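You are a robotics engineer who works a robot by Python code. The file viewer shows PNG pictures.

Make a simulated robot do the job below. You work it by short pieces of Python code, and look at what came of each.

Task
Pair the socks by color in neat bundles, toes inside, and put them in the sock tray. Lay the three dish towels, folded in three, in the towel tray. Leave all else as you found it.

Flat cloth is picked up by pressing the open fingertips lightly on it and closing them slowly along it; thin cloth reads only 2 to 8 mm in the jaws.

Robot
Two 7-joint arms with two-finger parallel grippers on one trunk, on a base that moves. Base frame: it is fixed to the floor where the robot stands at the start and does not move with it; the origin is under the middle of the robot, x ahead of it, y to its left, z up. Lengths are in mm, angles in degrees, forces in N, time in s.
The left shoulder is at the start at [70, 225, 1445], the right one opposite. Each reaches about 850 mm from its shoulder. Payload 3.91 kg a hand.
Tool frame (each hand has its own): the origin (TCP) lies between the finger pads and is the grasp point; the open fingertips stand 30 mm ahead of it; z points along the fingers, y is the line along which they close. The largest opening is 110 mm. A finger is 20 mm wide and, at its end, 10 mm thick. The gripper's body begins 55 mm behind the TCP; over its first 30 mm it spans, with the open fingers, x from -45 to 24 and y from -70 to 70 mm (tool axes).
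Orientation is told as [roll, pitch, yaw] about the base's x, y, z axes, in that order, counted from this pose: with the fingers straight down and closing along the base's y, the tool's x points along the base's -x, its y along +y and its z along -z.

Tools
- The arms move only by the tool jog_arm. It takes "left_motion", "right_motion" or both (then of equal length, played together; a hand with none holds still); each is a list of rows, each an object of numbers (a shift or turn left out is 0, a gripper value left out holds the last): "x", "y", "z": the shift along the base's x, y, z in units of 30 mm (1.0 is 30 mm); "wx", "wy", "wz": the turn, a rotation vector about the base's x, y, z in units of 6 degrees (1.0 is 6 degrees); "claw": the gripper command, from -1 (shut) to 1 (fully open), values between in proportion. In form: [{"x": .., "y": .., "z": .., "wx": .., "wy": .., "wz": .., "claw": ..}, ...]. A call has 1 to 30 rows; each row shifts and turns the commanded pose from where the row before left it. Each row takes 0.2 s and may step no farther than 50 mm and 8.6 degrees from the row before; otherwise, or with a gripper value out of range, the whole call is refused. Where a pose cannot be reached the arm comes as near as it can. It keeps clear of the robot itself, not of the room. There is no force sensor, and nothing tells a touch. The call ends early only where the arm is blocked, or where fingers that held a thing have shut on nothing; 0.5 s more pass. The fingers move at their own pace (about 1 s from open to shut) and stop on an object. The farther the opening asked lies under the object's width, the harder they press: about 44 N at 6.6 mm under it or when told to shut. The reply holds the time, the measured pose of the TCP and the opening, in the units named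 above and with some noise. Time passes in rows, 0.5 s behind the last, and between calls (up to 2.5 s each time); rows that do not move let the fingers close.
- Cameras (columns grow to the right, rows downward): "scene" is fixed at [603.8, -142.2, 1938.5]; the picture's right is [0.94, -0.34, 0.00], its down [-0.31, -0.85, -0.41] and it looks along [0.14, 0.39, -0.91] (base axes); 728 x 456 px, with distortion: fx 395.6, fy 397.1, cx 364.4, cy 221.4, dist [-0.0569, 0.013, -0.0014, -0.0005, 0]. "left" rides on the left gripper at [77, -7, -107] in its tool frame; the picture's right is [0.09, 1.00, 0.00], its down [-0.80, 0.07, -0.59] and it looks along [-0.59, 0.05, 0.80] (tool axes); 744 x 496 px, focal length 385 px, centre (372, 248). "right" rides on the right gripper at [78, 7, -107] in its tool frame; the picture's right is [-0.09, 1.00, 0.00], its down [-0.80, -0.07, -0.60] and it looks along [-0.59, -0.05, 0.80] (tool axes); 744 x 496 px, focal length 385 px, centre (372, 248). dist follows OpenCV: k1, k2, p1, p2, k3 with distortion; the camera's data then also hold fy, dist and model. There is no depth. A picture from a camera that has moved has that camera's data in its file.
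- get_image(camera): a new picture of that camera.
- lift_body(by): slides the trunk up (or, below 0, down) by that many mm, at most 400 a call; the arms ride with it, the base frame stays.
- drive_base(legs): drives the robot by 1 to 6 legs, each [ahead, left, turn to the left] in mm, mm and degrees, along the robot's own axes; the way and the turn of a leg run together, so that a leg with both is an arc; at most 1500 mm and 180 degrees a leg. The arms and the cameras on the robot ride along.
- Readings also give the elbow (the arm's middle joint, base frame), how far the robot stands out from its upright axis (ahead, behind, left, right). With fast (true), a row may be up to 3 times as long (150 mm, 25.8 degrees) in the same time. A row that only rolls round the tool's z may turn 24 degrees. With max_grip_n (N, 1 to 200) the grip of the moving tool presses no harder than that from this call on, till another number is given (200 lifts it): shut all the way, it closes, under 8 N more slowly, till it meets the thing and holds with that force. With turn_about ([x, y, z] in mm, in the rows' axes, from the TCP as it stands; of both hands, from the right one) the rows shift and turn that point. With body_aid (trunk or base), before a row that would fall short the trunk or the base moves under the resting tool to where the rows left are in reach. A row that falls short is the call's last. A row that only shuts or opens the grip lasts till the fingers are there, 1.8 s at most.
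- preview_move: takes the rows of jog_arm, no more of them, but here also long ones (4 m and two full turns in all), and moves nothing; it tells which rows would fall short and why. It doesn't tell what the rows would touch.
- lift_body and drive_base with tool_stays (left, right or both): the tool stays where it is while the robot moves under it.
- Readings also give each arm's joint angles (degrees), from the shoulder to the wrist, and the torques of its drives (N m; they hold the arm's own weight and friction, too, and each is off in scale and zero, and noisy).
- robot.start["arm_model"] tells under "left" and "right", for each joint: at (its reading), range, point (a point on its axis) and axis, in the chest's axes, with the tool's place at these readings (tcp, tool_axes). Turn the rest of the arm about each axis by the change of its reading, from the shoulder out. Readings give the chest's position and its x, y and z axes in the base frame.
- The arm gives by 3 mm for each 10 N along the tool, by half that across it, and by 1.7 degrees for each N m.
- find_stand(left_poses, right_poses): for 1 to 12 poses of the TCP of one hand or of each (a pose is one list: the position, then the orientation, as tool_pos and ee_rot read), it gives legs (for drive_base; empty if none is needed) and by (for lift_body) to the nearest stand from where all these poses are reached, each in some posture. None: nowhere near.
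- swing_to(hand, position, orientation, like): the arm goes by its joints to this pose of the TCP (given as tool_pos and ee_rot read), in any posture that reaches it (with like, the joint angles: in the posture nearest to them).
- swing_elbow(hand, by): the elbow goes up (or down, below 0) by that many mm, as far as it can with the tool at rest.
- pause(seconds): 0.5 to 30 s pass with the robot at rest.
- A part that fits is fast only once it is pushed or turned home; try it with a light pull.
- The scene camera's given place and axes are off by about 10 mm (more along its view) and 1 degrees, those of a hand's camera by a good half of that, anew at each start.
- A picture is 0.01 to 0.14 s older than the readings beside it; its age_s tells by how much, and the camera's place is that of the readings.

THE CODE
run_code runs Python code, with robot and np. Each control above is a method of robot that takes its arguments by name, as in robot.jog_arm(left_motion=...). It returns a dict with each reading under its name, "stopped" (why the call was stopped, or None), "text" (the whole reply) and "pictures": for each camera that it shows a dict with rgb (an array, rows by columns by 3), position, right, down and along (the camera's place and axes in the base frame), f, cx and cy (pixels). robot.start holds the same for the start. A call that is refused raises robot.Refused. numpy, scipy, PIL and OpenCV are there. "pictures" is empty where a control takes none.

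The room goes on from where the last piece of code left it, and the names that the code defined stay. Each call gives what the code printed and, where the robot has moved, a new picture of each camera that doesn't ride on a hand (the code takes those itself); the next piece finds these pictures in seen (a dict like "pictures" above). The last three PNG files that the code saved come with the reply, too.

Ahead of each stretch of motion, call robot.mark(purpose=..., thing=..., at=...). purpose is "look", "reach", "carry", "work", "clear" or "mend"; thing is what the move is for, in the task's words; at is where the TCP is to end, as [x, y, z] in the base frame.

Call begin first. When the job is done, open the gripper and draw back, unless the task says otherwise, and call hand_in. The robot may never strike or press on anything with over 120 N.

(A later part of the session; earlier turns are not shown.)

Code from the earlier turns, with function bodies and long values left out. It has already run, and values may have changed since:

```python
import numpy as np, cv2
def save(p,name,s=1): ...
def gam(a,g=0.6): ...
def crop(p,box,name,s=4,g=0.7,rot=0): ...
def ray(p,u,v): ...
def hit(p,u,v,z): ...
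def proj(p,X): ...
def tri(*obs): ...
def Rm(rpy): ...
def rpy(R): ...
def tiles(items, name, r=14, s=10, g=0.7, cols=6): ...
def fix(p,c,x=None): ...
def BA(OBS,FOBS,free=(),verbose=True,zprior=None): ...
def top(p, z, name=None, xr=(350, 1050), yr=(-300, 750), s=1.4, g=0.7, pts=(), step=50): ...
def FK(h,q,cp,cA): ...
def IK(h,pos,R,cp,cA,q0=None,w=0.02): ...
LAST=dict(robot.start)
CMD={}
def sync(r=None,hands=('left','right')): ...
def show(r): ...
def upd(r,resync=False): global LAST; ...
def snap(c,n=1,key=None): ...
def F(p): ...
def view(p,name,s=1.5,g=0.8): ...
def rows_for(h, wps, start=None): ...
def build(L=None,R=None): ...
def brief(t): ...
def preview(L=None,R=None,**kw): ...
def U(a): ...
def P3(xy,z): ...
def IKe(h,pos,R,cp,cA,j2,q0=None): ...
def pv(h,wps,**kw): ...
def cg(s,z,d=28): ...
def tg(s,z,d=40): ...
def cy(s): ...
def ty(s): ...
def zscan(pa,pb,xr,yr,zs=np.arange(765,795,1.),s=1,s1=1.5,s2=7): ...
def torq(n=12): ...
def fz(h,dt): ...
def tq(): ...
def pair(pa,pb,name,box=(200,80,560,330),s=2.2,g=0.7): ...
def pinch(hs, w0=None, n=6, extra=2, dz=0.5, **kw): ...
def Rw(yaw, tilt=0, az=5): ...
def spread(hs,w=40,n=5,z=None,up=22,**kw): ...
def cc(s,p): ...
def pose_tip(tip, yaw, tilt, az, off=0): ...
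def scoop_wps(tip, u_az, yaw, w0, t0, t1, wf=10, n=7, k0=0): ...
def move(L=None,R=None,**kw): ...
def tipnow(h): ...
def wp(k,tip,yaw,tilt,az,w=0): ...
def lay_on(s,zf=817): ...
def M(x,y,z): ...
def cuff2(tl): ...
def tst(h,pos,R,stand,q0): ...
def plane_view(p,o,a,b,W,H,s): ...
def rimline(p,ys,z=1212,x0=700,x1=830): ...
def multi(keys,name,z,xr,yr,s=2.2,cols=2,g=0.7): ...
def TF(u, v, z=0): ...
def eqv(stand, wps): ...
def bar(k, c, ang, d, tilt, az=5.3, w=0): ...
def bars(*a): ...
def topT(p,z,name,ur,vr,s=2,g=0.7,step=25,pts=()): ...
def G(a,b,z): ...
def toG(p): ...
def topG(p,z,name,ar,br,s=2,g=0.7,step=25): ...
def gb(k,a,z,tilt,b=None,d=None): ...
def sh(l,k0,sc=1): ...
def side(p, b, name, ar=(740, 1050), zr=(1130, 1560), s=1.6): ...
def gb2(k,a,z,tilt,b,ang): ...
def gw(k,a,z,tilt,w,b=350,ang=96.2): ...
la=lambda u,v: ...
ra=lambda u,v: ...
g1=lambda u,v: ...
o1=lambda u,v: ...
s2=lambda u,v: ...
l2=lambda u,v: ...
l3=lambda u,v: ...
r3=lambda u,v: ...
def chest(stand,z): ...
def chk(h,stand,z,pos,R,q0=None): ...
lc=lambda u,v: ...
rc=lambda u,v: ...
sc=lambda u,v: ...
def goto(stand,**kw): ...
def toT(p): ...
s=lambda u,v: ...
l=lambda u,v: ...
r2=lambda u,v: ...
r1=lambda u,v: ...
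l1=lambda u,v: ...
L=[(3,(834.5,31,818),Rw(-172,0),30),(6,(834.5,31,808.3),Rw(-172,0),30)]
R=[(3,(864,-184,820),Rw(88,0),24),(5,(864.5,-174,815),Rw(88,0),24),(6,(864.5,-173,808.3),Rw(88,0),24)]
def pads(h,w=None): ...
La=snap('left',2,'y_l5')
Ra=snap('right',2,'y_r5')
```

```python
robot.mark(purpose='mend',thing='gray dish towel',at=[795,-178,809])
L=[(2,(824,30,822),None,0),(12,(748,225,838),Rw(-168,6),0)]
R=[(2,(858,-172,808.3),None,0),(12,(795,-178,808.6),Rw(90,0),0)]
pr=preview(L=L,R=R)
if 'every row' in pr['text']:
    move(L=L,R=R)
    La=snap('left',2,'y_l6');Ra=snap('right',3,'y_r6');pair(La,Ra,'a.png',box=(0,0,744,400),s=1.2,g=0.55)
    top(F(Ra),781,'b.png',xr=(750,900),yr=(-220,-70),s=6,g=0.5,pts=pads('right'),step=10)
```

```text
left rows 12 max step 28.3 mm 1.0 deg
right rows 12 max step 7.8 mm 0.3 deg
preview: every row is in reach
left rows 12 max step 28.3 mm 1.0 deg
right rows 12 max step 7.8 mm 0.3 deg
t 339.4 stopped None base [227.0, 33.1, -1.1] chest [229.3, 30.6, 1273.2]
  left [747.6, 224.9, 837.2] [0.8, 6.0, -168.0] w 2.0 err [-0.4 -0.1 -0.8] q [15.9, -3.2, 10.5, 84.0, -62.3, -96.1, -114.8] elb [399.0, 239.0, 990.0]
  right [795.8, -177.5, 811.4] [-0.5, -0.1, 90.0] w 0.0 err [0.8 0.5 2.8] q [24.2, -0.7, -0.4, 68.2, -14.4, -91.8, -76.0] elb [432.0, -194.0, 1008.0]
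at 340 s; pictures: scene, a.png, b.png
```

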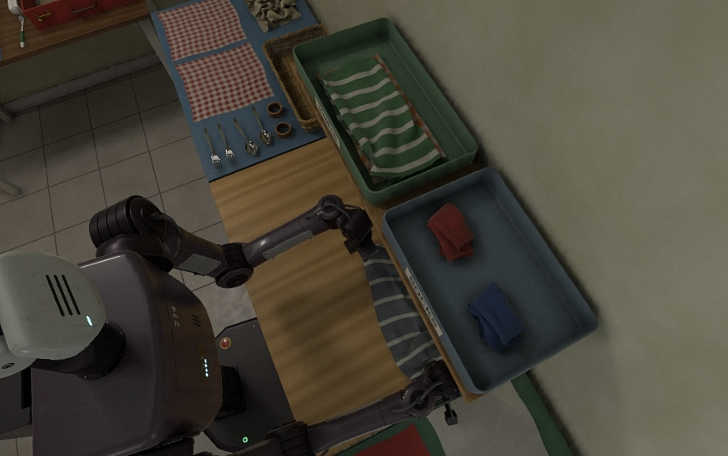

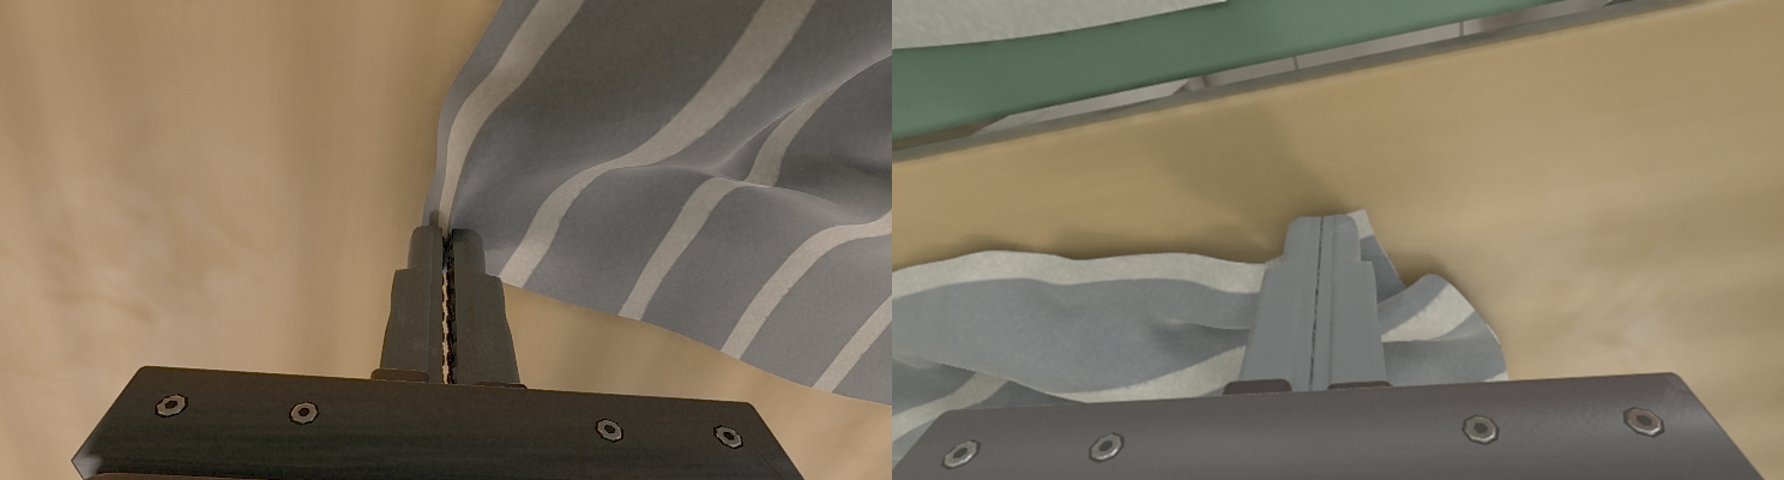

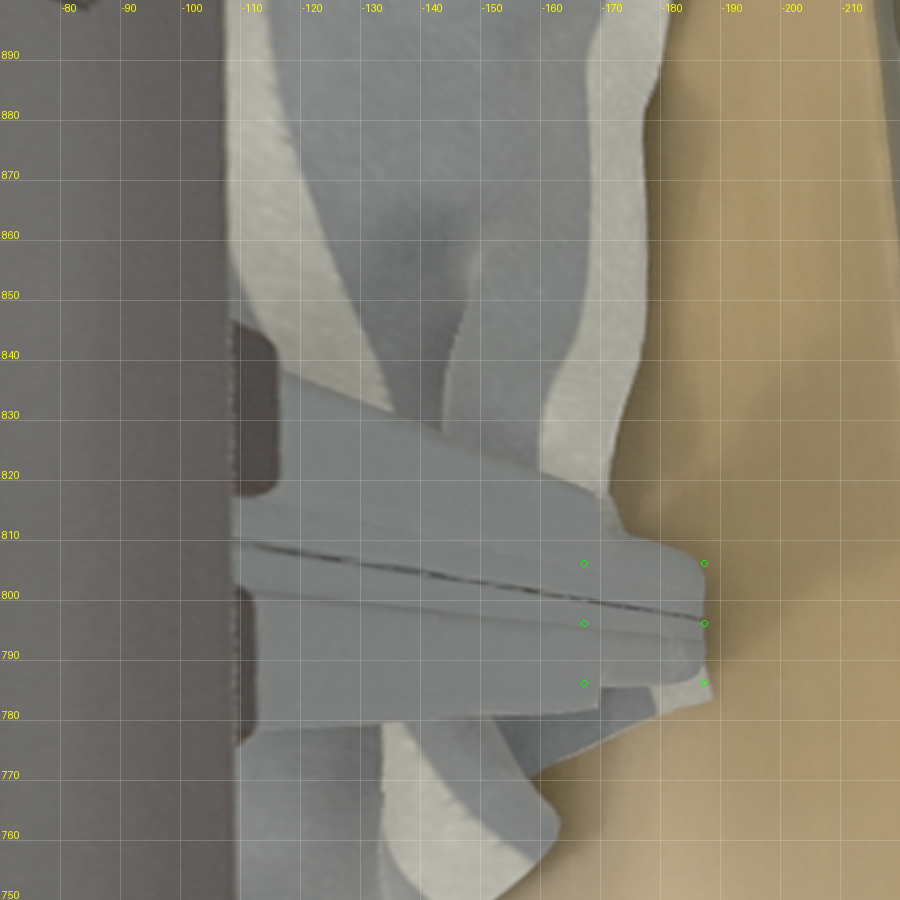

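```python
L=[(3,(746,249,838),None,0),(10,(746,249,838),None,0)]
R=[(3,(795,-178,808.6),None,0),(5,(800,-176,829),None,8),(7,(808,-171,830),Rw(96,0),30),(8,(809,-170,826),Rw(96,0),30),(10,(809,-170,818),Rw(96,0),30)]
move(L=L,R=R)
Ra=snap('right',3,'y_r7');crop(Ra,(200,80,560,330),'a.png',3,0.55)
pp=[q-[0,0,q[2]-781] for q in pads('right')]
top(F(Ra),781,'b.png',xr=(750,900),yr=(-220,-70),s=6,g=0.5,pts=pp,step=10)
```

```text
left rows 10 max step 10.8 mm 0.0 deg
right rows 10 max step 11.0 mm 3.0 deg
t 342.0 stopped None base [227.0, 33.1, -1.1] chest [230.0, 30.5, 1273.1]
  left [745.6, 248.6, 837.1] [0.8, 6.0, -168.0] w 2.0 err [-0.4 -0.4 -0.9] q [15.7, -3.1, 14.5, 84.6, -63.9, -96.5, -117.2] elb [398.0, 241.0, 990.0]
  right [808.9, -170.1, 817.7] [0.0, 0.0, 96.2] w 29.9 err [-0.1 -0.1 -0.3] q [27.6, -1.0, -0.7, 64.5, -17.1, -92.0, -79.0] elb [447.0, -193.0, 1017.0]
at 342 s; pictures: scene, a.png, b.png
```

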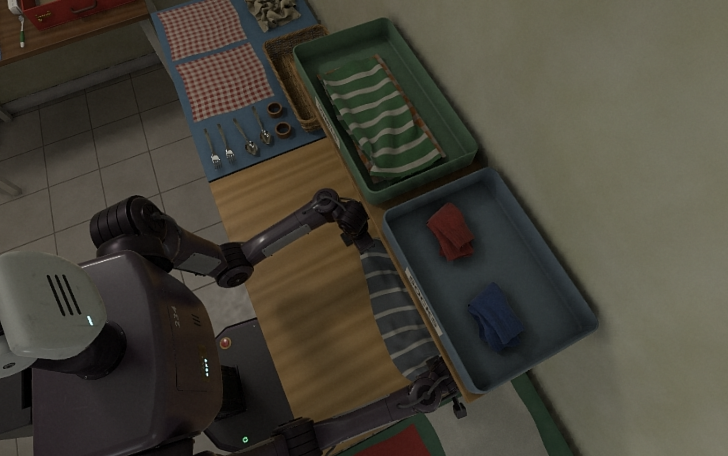

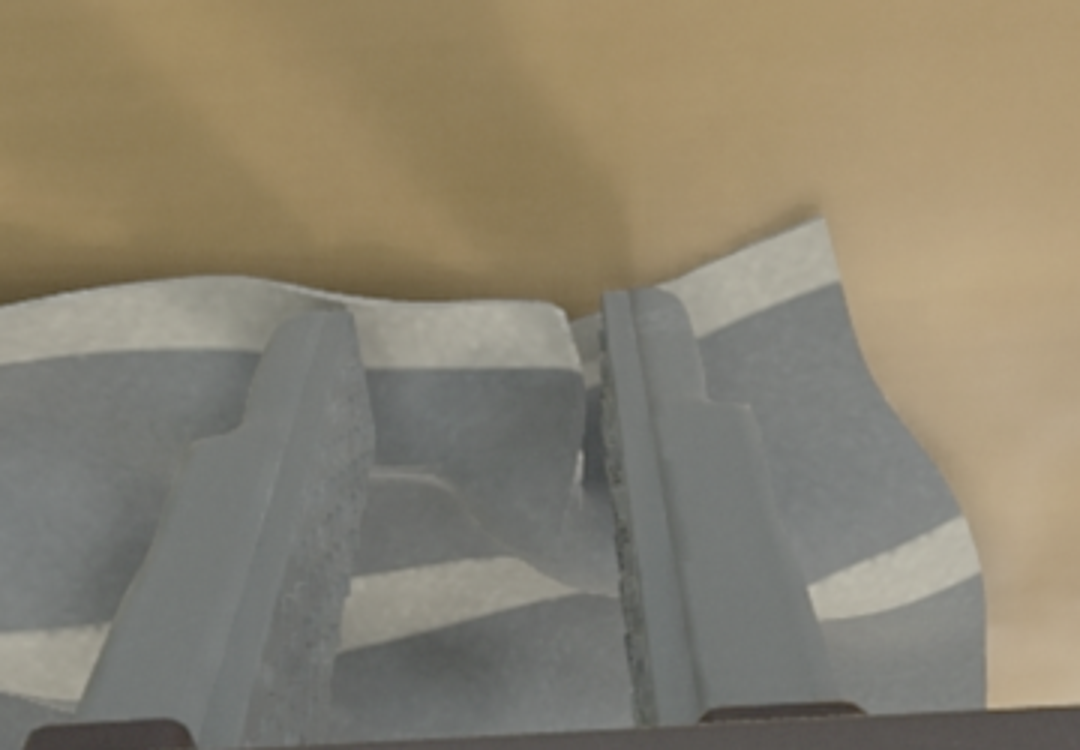

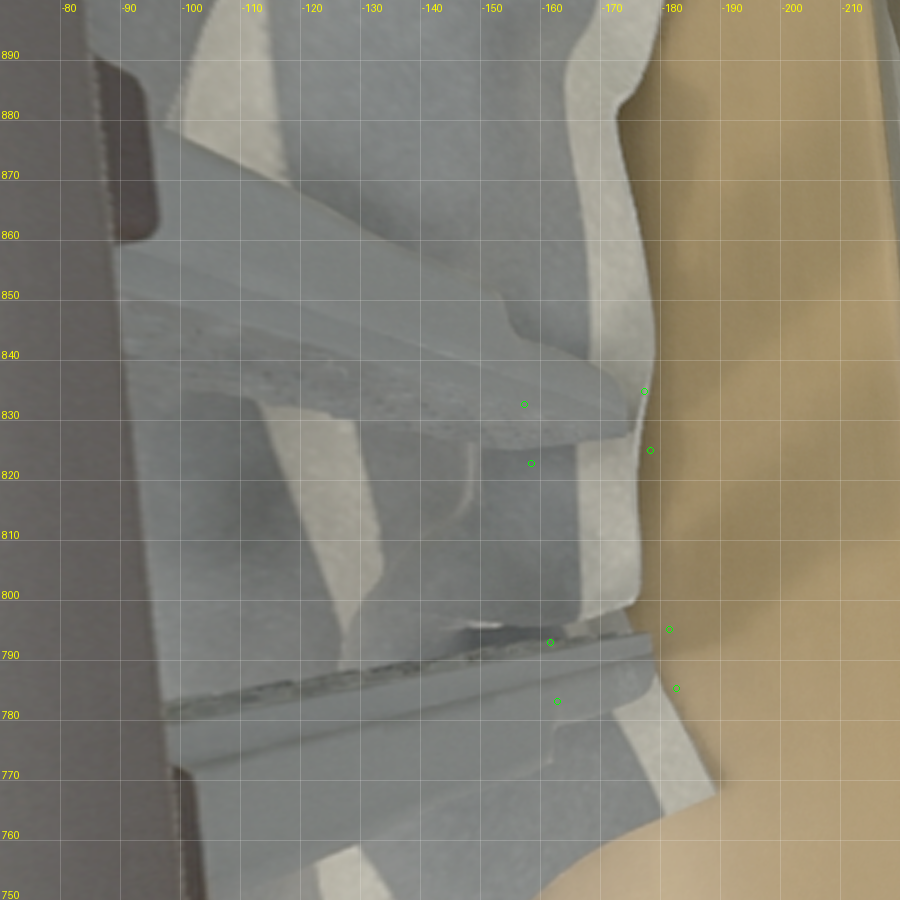

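```python
top(F(Ra),781,'b.png',xr=(710,830),yr=(-210,-70),s=6,g=0.5,pts=[np.r_[np.array([766,-161])+U(122)*a+U(32)*b,781] for a in(-25,-15,15,25) for b in(-10,10)],step=10)
for t in(2,5,8):
    R=[(2,(803,-169,836),Rw(88,2,20),30),(9,(769,-161,830),Rw(34,t+4,32),30),(11,(766,-161,817),Rw(32,t,32),30)]
    pr=preview(R=R+[(13,(766,-161,808.3),None,30)])
    if 'every row' in pr['text']: break
print(t)
```

```text
right rows 13 max step 10.3 mm 9.5 deg
preview: every row is in reach
2
at 342 s; pictures: scene, b.png
```

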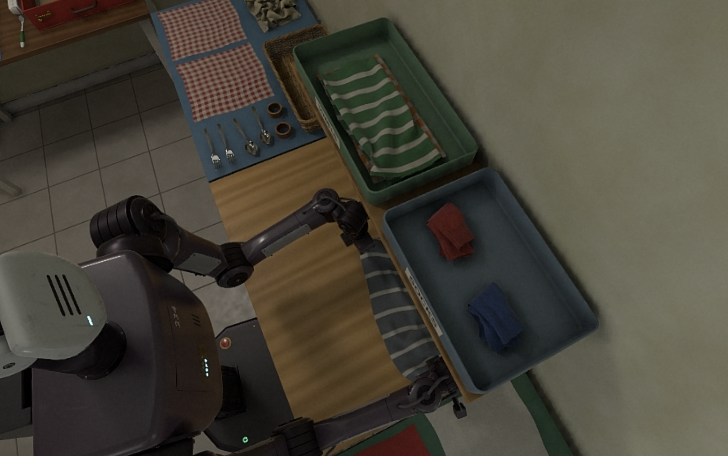

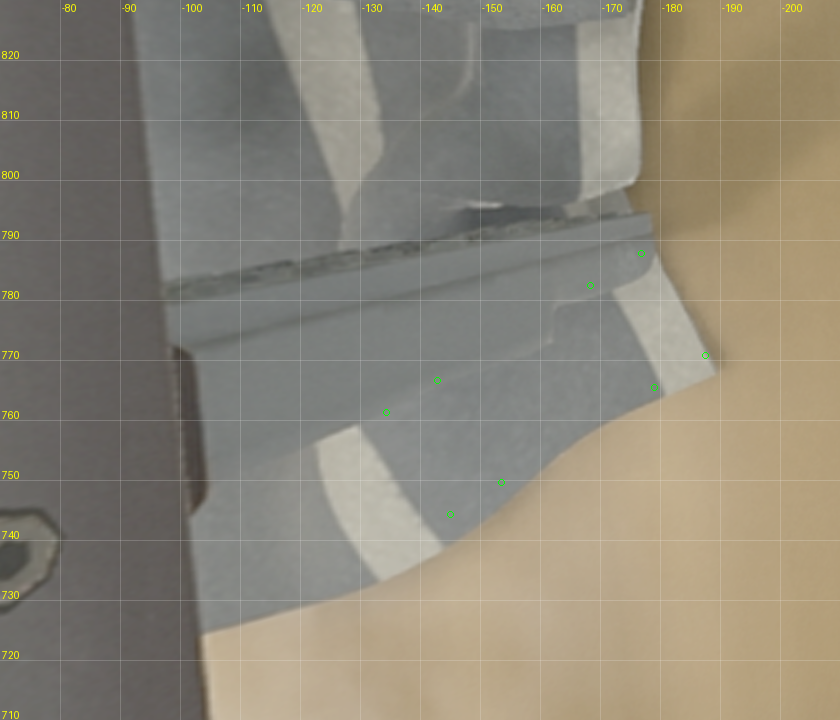

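```python
R=[(2,(803,-169,836),Rw(88,2,20),30),(10,(768,-161,830),Rw(34,5,32),30),(12,(765,-161,817),Rw(32,1.5,32),30),(14,(765,-161,808.3),None,30)]
move(R=R)
Ra=snap('right',2,'y_r8')
ok=LAST['right_tool_pos'][2]-CMD['right'][0][2]>1.8;print(ok)
if ok: pinch({'right':(0,0)},n=5,dz=0.3)
Rb=snap('right',2,'y_r9');pair(Ra,Rb,'b.png',box=(180,80,580,330),s=2.2,g=0.55)
```

```text
right rows 14 max step 10.3 mm 8.3 deg
t 345.1 stopped None base [227.0, 33.1, -1.1] chest [228.2, 30.7, 1273.3]
  left [744.7, 248.6, 837.4] [0.8, 6.0, -168.0] w 2.0 err [-1.3 -0.4 -0.6] q [15.8, -3.0, 14.4, 84.4, -63.9, -96.4, -117.2] elb [398.0, 242.0, 990.0]
  right [764.8, -160.6, 811.2] [-0.3, -1.5, 31.9] w 29.9 err [-0.2  0.4  2.9] q [17.2, -1.9, -6.7, 77.4, 11.4, -93.2, -37.2] elb [399.0, -185.0, 993.0]
True
t 348.5 stopped None base [227.0, 33.1, -1.1] chest [228.8, 30.8, 1273.2]
  left [745.3, 248.7, 837.2] [0.8, 6.0, -168.0] w 2.0 err [-0.7 -0.3 -0.8] q [15.8, -3.0, 14.5, 84.4, -63.9, -96.5, -117.2] elb [399.0, 242.0, 990.0]
  right [765.3, -160.6, 811.2] [-0.4, -1.5, 32.0] w 2.0 err [0.3 0.4 2.6] q [17.2, -1.8, -6.8, 77.5, 11.3, -93.2, -37.2] elb [399.0, -186.0, 993.0]
at 349 s; pictures: scene, b.png
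```

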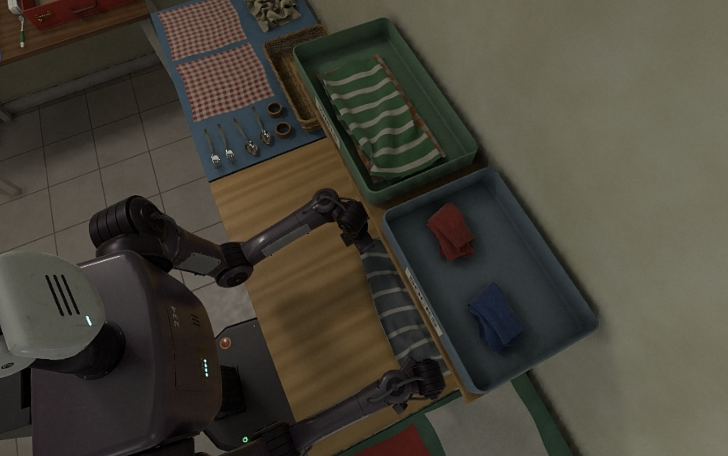

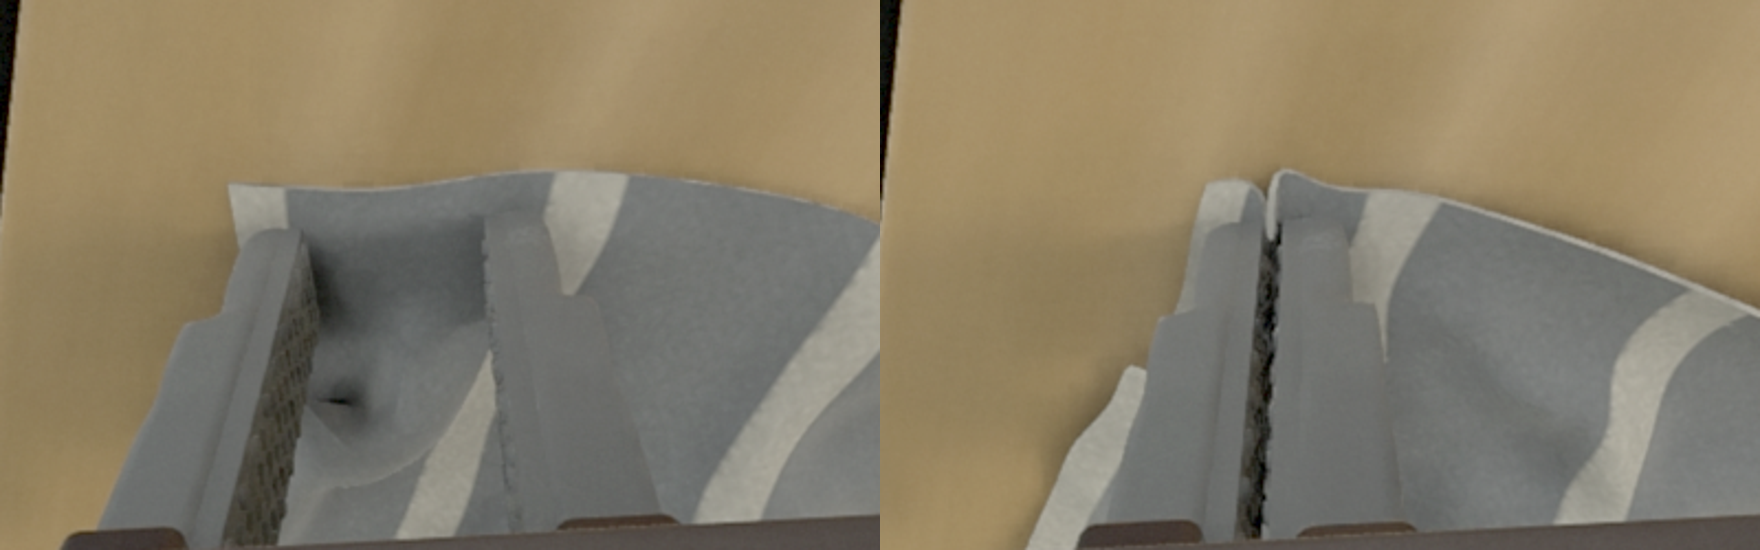

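```python
print(np.linalg.norm(tipnow('left')-tipnow('right')))
L=[wp(3,(745,246,824),-169,10,0),wp(9,(738,236,895),-175,26,-1)]
R=[wp(3,(756,-161,812),27,8,10),wp(9,(730,-170,895),8,26,-1)]
pr=preview(L=L,R=R)
if 'every row' in pr['text']:
    robot.mark(purpose='carry',thing='gray dish towel',at=list(L[-1][1]))
    move(L=L,R=R)
    La=snap('left',2,'y_l10');Ra=snap('right',2,'y_r10');Sg=snap('scene',3)
    pair(La,Ra,'a.png',box=(0,0,744,400),s=1.2,g=0.6);crop(Sg,(300,170,520,440),'b.png',4,0.55)
```

```text
411.2541452219443
left rows 9 max step 14.4 mm 3.5 deg
right rows 9 max step 17.4 mm 5.2 deg
preview: every row is in reach
left rows 9 max step 14.4 mm 3.5 deg
right rows 9 max step 17.4 mm 5.2 deg
t 351.4 stopped None base [227.0, 33.1, -1.1] chest [228.4, 30.4, 1272.9]
  left [724.5, 235.0, 921.5] [2.9, 25.6, -174.3] w 2.0 err [-0.4 -1.2 -0.5] q [3.9, -3.6, 12.2, 111.6, -66.3, -88.6, -120.3] elb [338.0, 239.0, 975.0]
  right [716.5, -170.3, 921.1] [-4.5, -25.6, 9.1] w 2.0 err [-0.4 -0.5 -0.9] q [-1.8, 6.1, -13.6, 115.8, 25.0, -87.0, -19.2] elb [300.0, -223.0, 974.0]
at 352 s; pictures: scene, a.png, b.png
```

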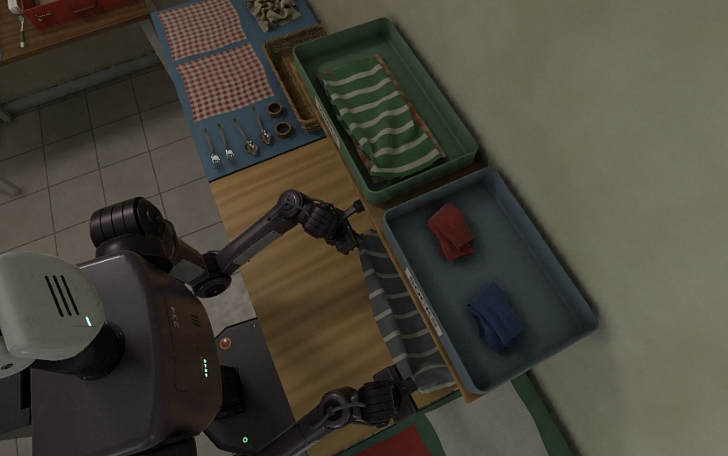

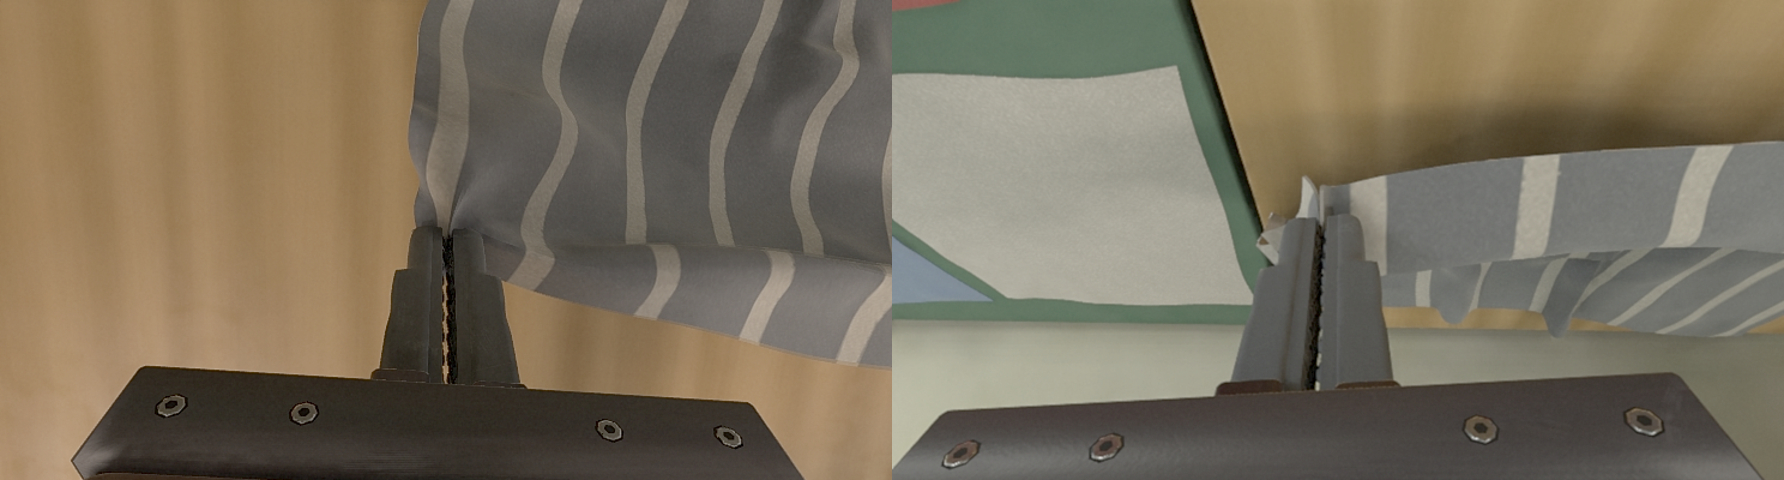

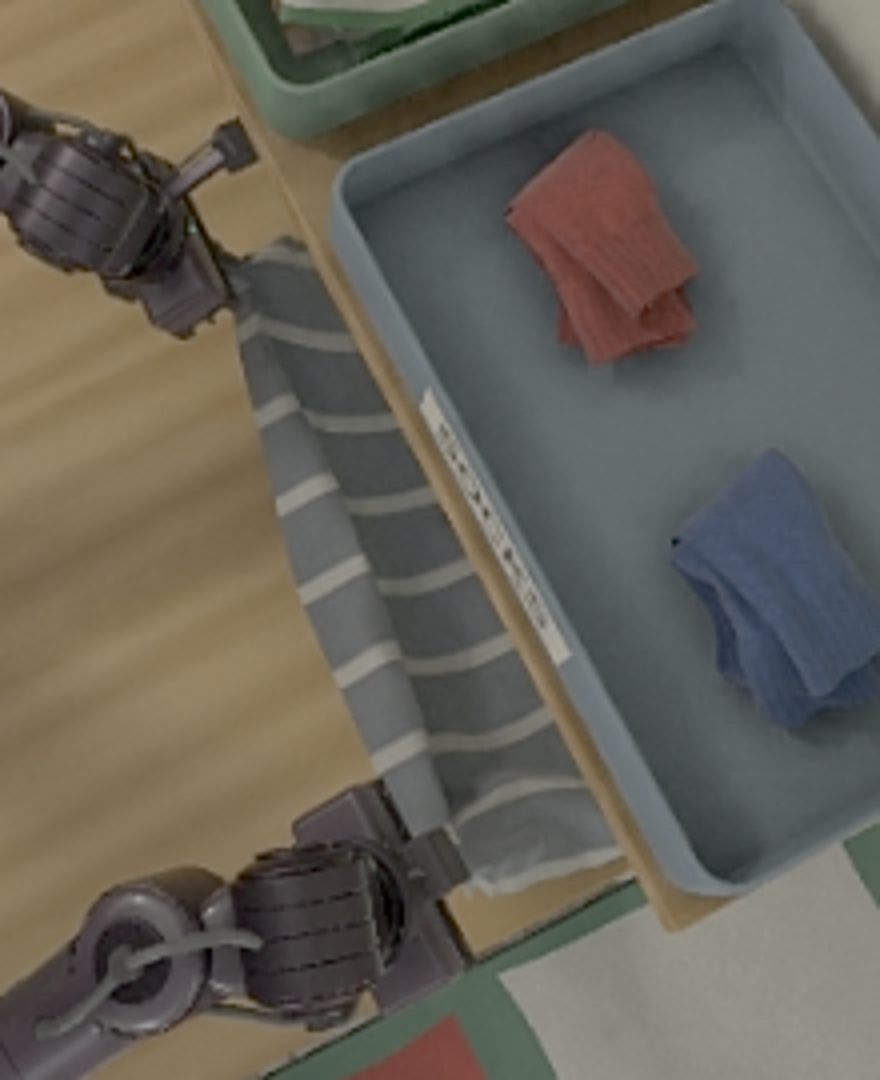

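```python
goto((150,277,5.3))
print(toT(tipnow('left')),toT(tipnow('right')))
cam=CMD['left'][0]+CMD['left'][1]@np.array([95,-7,-110]);print('camera',toT(cam),cam[2])
if toT(cam)[0]<725: upd(robot.lift_body(by=58),True)
La=snap('left',2,'y_l11');Ra=snap('right',2,'y_r11');Sg=snap('scene',3)
pair(La,Ra,'a.png',box=(0,0,744,400),s=1.2,g=0.6);crop(Sg,(220,110,480,370),'b.png',4,0.55)
```

```text
leg [-68.  246.6   6.4]
t 354.0 stopped None base [150.2, 272.4, 5.6] chest [150.9, 274.1, 1272.9]
  left [620.1, 534.5, 921.4] [2.9, 25.6, -167.7] w 2.0 err [0. 0. 0.] q [3.9, -3.6, 12.3, 111.7, -66.4, -88.6, -120.4] elb [236.0, 493.0, 976.0]
  right [658.9, 131.0, 921.6] [-4.6, -25.6, 15.7] w 2.0 err [0. 0. 0.] q [-1.8, 6.2, -13.7, 115.8, 25.0, -87.0, -19.1] elb [252.0, 29.0, 974.0]
[664.22103884 337.21664009] [665.69836617 -68.11102122]
camera [687.82993486 356.46356309] 1061.2032977399165
t 355.4 stopped None base [150.2, 272.5, 5.6] chest [151.3, 273.6, 1331.0]
  left [620.0, 534.3, 978.5] [2.9, 25.5, -167.7] w 2.0 err [0. 0. 0.] q [3.8, -3.5, 12.3, 111.6, -66.5, -88.4, -120.2] elb [236.0, 494.0, 1033.0]
  right [659.0, 130.7, 978.2] [-4.5, -25.6, 15.7] w 2.0 err [0. 0. 0.] q [-1.9, 6.0, -13.6, 115.7, 24.7, -86.8, -18.9] elb [251.0, 30.0, 1032.0]
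at 356 s; pictures: scene, a.png, b.png
```

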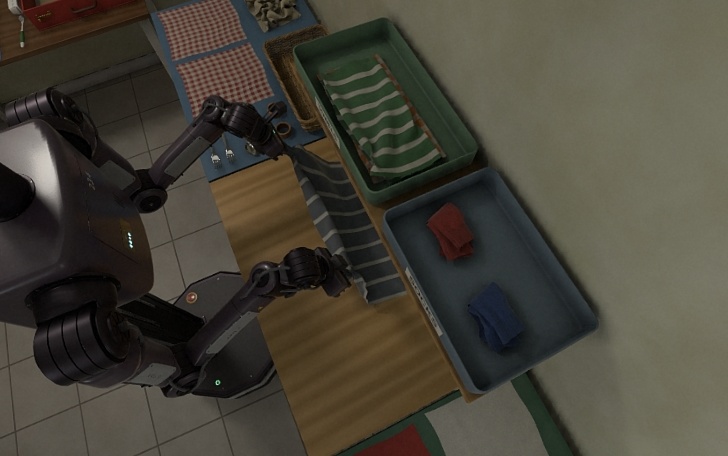

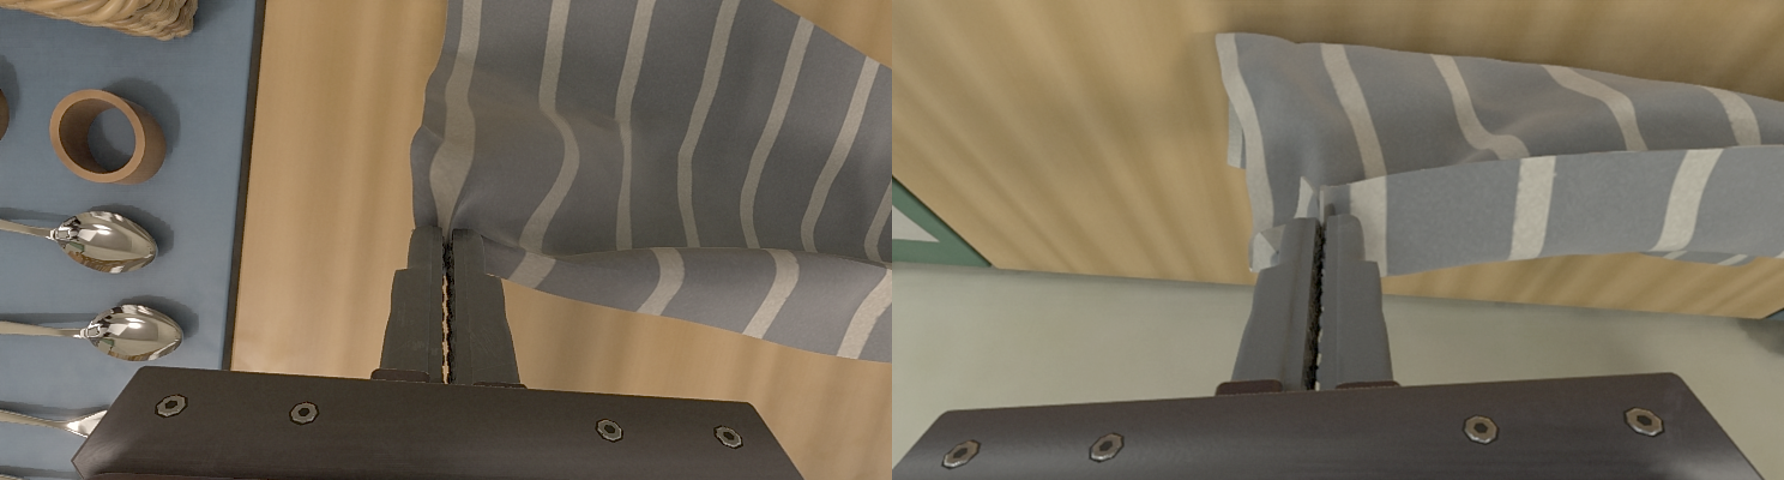

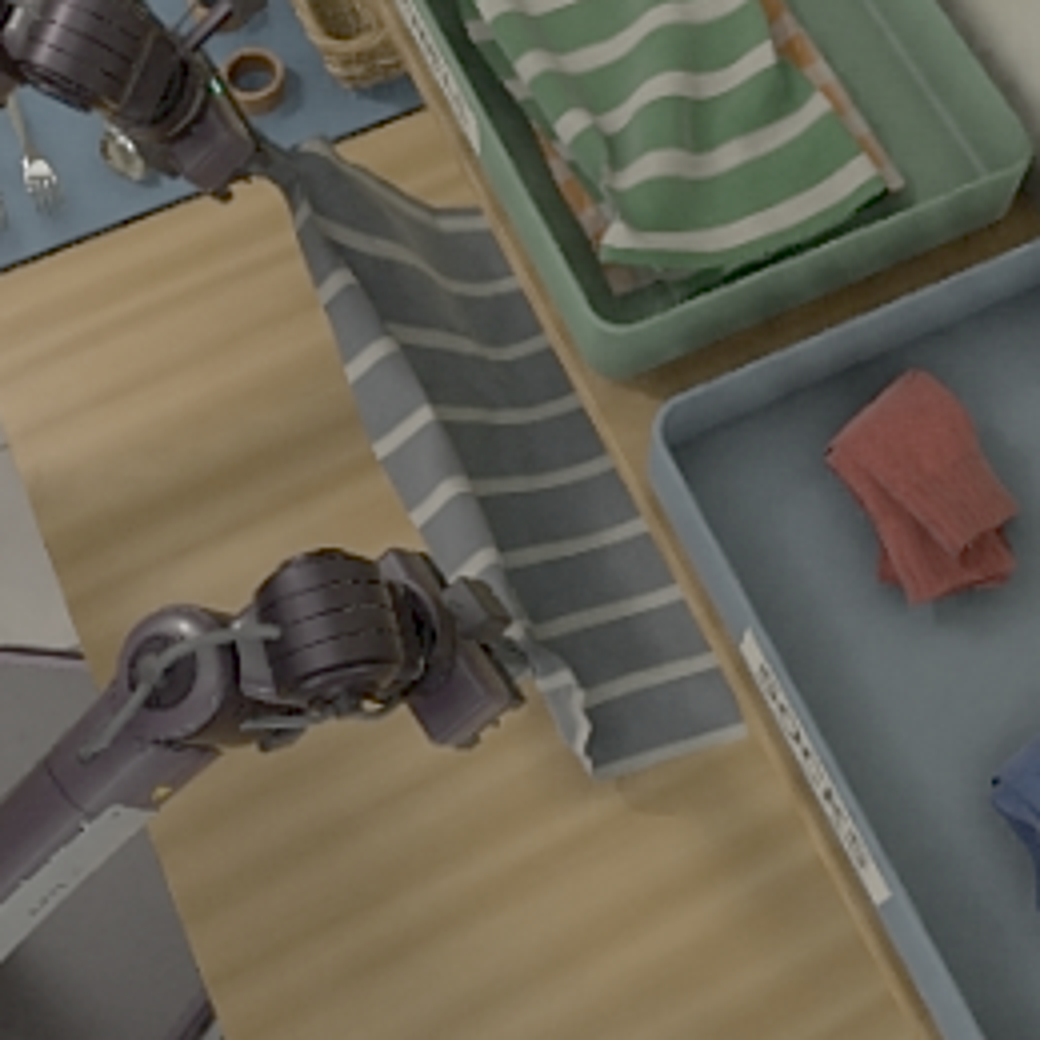

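```python
path=[(4,612,302,140,25),(9,535,277,85,24),(13,478,268,38,21),(16,450,267,12,17),(18,445,267,4,8)]
L=[wp(k,TF(u,v,780+h),-172,t,5.3) for k,u,v,h,t in path]
R=[wp(k,TF(u,v-407,780+h),8,t,5.3) for k,u,v,h,t in path]
pr=preview(L=L,R=R)
if 'every row' in pr['text']:
    robot.mark(purpose='work',thing='gray dish towel',at=list(L[-1][1]))
    move(L=L,R=R)
    La=snap('left',2,'y_l12');Ra=snap('right',2,'y_r12');Sg=snap('scene',4)
    pair(La,Ra,'a.png',box=(0,0,744,380),s=1.2,g=0.6);top(F(Sg),781,'b.png',xr=(340,820),yr=(-50,600),s=2.2,g=0.55)
```

```text
left rows 18 max step 19.8 mm 4.5 deg
right rows 18 max step 20.3 mm 4.5 deg
preview: every row is in reach
left rows 18 max step 19.8 mm 4.5 deg
right rows 18 max step 20.3 mm 4.5 deg
t 360.3 stopped None base [150.2, 272.5, 5.6] chest [149.5, 272.9, 1330.9]
  left [416.3, 465.3, 815.4] [0.5, 8.1, -172.0] w 2.0 err [ 0.1 -0.2  1.7] q [-17.6, 33.7, -24.8, 114.6, -48.8, -68.7, -92.6] elb [120.0, 656.0, 1083.0]
  right [453.9, 59.7, 815.6] [-0.6, -7.9, 7.9] w 2.0 err [ 0.1 -0.5  1.9] q [-37.1, -3.1, 4.6, 118.3, -3.0, -73.1, -4.9] elb [74.0, 54.0, 1080.0]
at 360 s; pictures: scene, a.png, b.png
```

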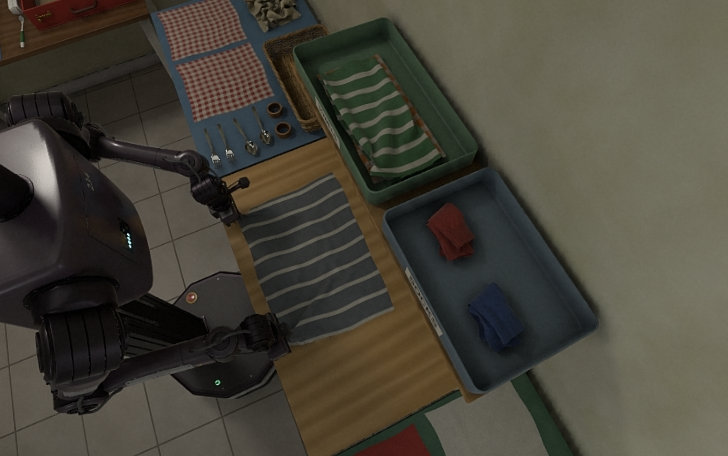

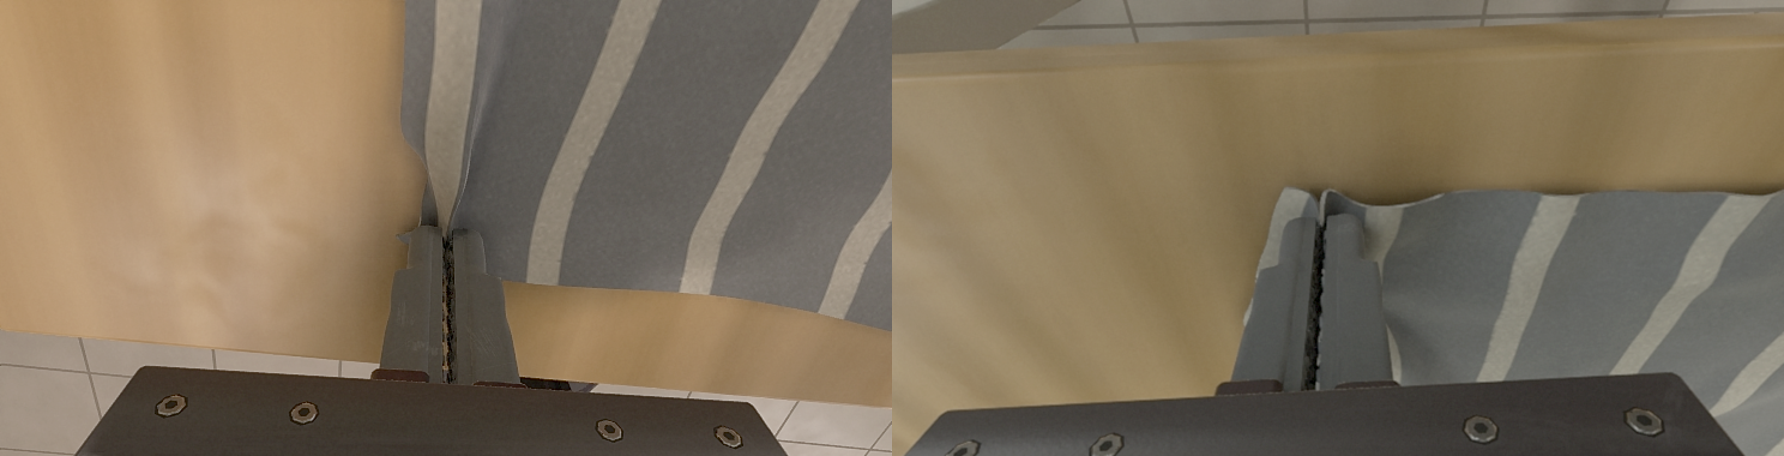

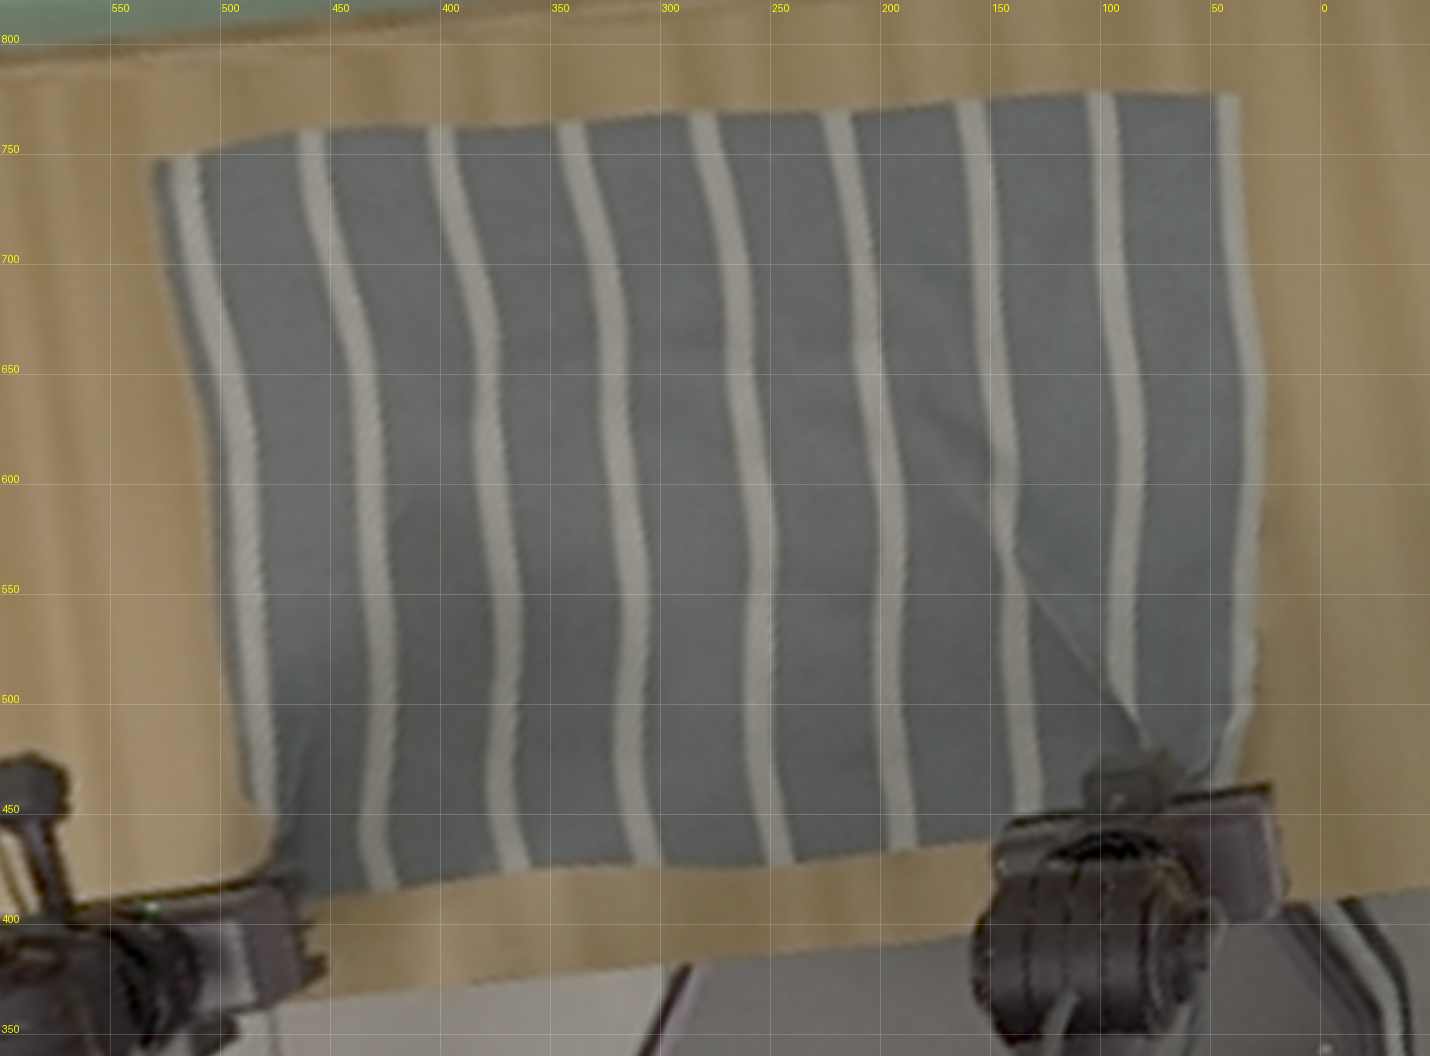

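```python
L=[wp(3,TF(422,267,785),-172,4,5.3)];R=[wp(3,TF(422,-140,785),8,4,5.3)]
move(L=L,R=R)
robot.mark(purpose='clear',thing='gray dish towel',at=list(TF(422,280,850)))
spread({'left':13*U(98),'right':-13*U(98)},w=32,n=4,z=810,up=34)
Sg=snap('scene',6,'Sy1');top(F(Sg),781,'b.png',xr=(340,820),yr=(-50,600),s=2.2,g=0.55)
```

```text
left rows 3 max step 8.7 mm 1.7 deg
right rows 3 max step 8.7 mm 1.7 deg
t 361.6 stopped None base [150.2, 272.5, 5.6] chest [149.1, 273.3, 1331.1]
  left [395.5, 465.7, 815.8] [0.0, 4.1, -172.0] w 2.0 err [0.2 0.  0.9] q [-21.7, 27.2, -17.8, 114.6, -58.4, -72.6, -91.7] elb [101.0, 626.0, 1074.0]
  right [432.4, 59.8, 816.6] [-0.1, -3.9, 8.2] w 2.0 err [-0.4 -0.6  1.7] q [-38.8, -3.5, 4.8, 119.5, -3.4, -76.6, -5.0] elb [67.0, 55.0, 1085.0]
t 363.6 stopped None base [150.2, 272.5, 5.6] chest [149.1, 273.3, 1331.3]
  left [393.3, 478.6, 845.5] [0.1, 4.0, -172.0] w 32.2 err [-0.1  0.1  1.5] q [-25.3, 13.4, -2.8, 118.4, -78.5, -79.5, -90.2] elb [82.0, 561.0, 1059.0]
  right [434.8, 47.8, 845.6] [-0.3, -3.9, 7.9] w 31.9 err [0.1 0.3 1.6] q [-39.0, -6.2, 8.1, 124.4, -5.6, -81.0, -7.0] elb [65.0, 68.0, 1087.0]
at 364 s; pictures: scene, b.png
```

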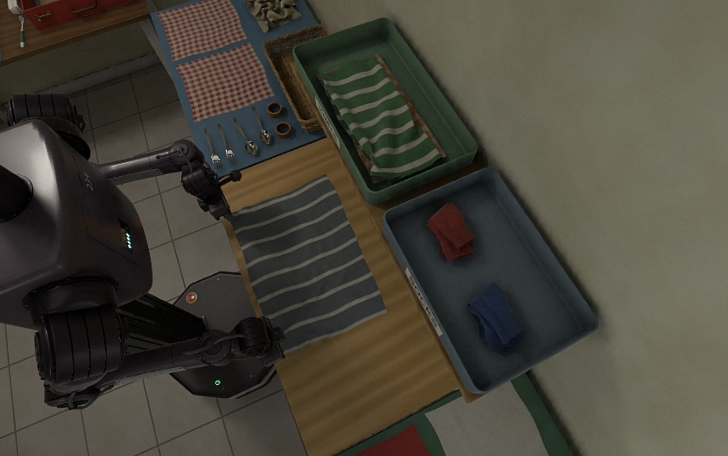

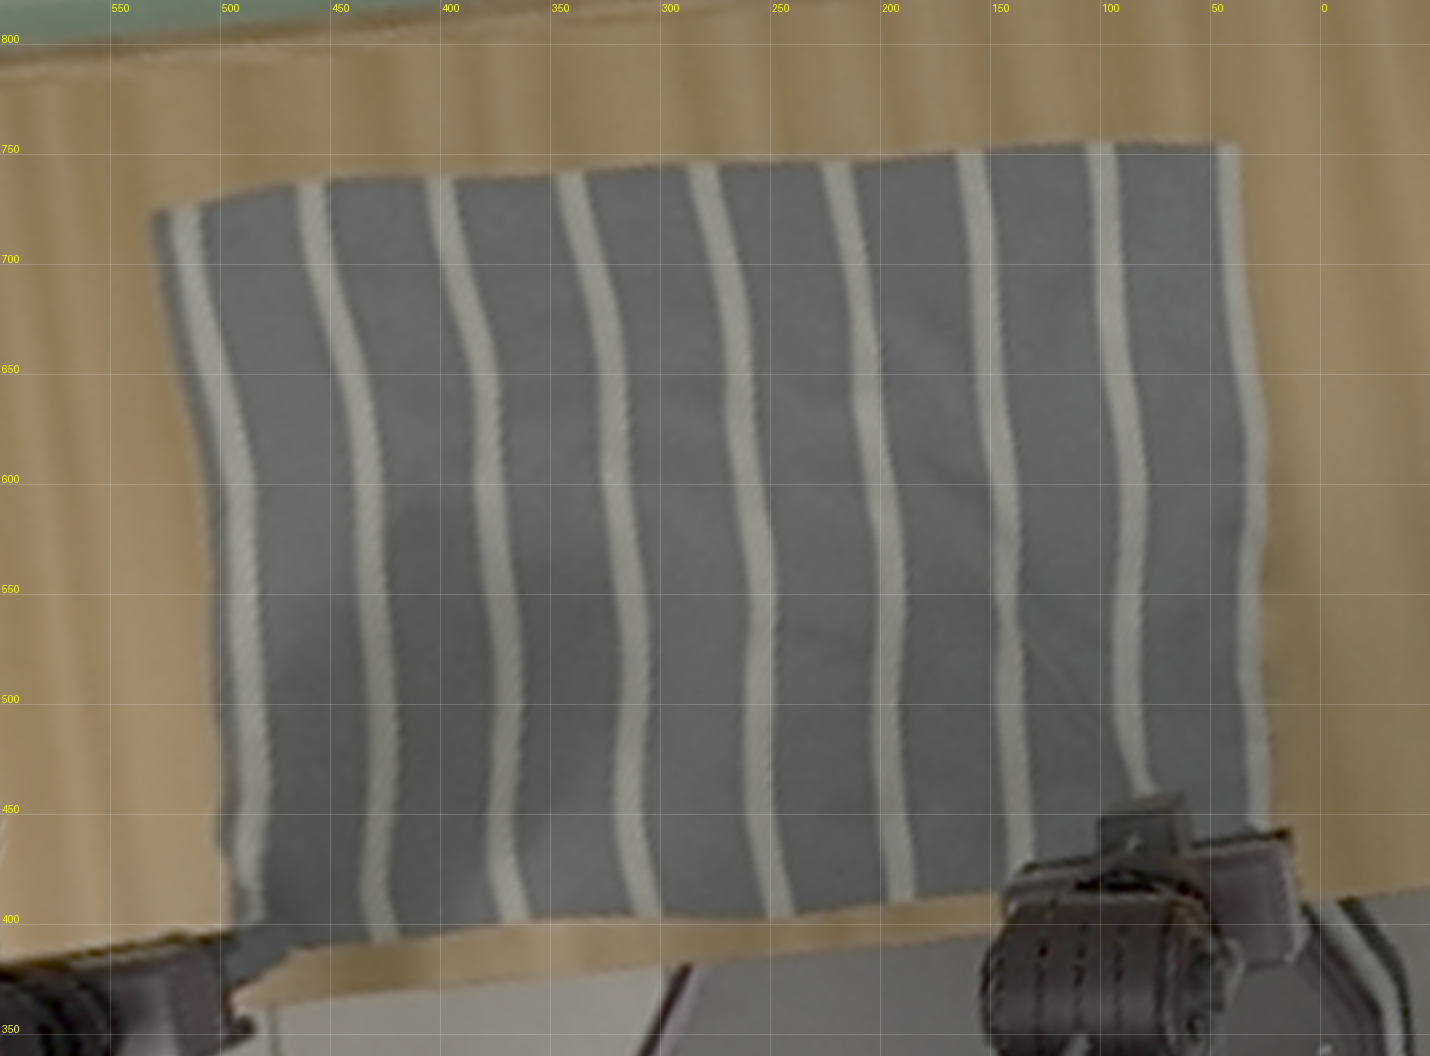

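```python
L=[(6,(570,435,862),Rw(-173,6),31),(12,(724,376,842),Rw(-174.5,3),30)]
R=[(6,(428,200,852),Rw(7,7,30),31),(12,(416,348,840),Rw(5.5,4,30),30)]
pr=preview(L=L+[(15,(725,376,808),Rw(-174.5,1.5),None)],R=R+[(15,(416,348,808),Rw(5.5,0),None)])
if 'every row' in pr['text']:
    robot.mark(purpose='reach',thing='gray dish towel',at=[725,376,809])
    move(L=L,R=R)
    La=snap('left',3,'y_l13');Ra=snap('right',3,'y_r13')
    top(F(La),781,'a.png',xr=(670,770),yr=(300,550),s=5,g=0.55,step=10);top(F(Ra),781,'b.png',xr=(370,470),yr=(280,530),s=5,g=0.55,step=10)
```

```text
left rows 15 max step 36.0 mm 0.6 deg
right rows 15 max step 32.4 mm 1.6 deg
preview: every row is in reach
left rows 12 max step 35.9 mm 0.7 deg
right rows 12 max step 29.8 mm 0.8 deg
t 366.6 stopped None base [150.2, 272.5, 5.6] chest [151.6, 273.2, 1331.1]
  left [724.2, 375.0, 843.1] [-0.1, 3.0, -174.6] w 29.0 err [ 0.2 -1.   1.1] q [39.0, -3.8, -23.2, 44.4, -43.9, -75.0, -116.1] elb [399.0, 496.0, 1110.0]
  right [415.6, 348.0, 841.0] [1.6, -3.7, 5.5] w 29.0 err [-0.4 -0.   1. ] q [-2.6, 9.7, -60.5, 102.7, 16.7, -89.7, 44.4] elb [239.0, 22.0, 1032.0]
at 367 s; pictures: scene, a.png, b.png
```

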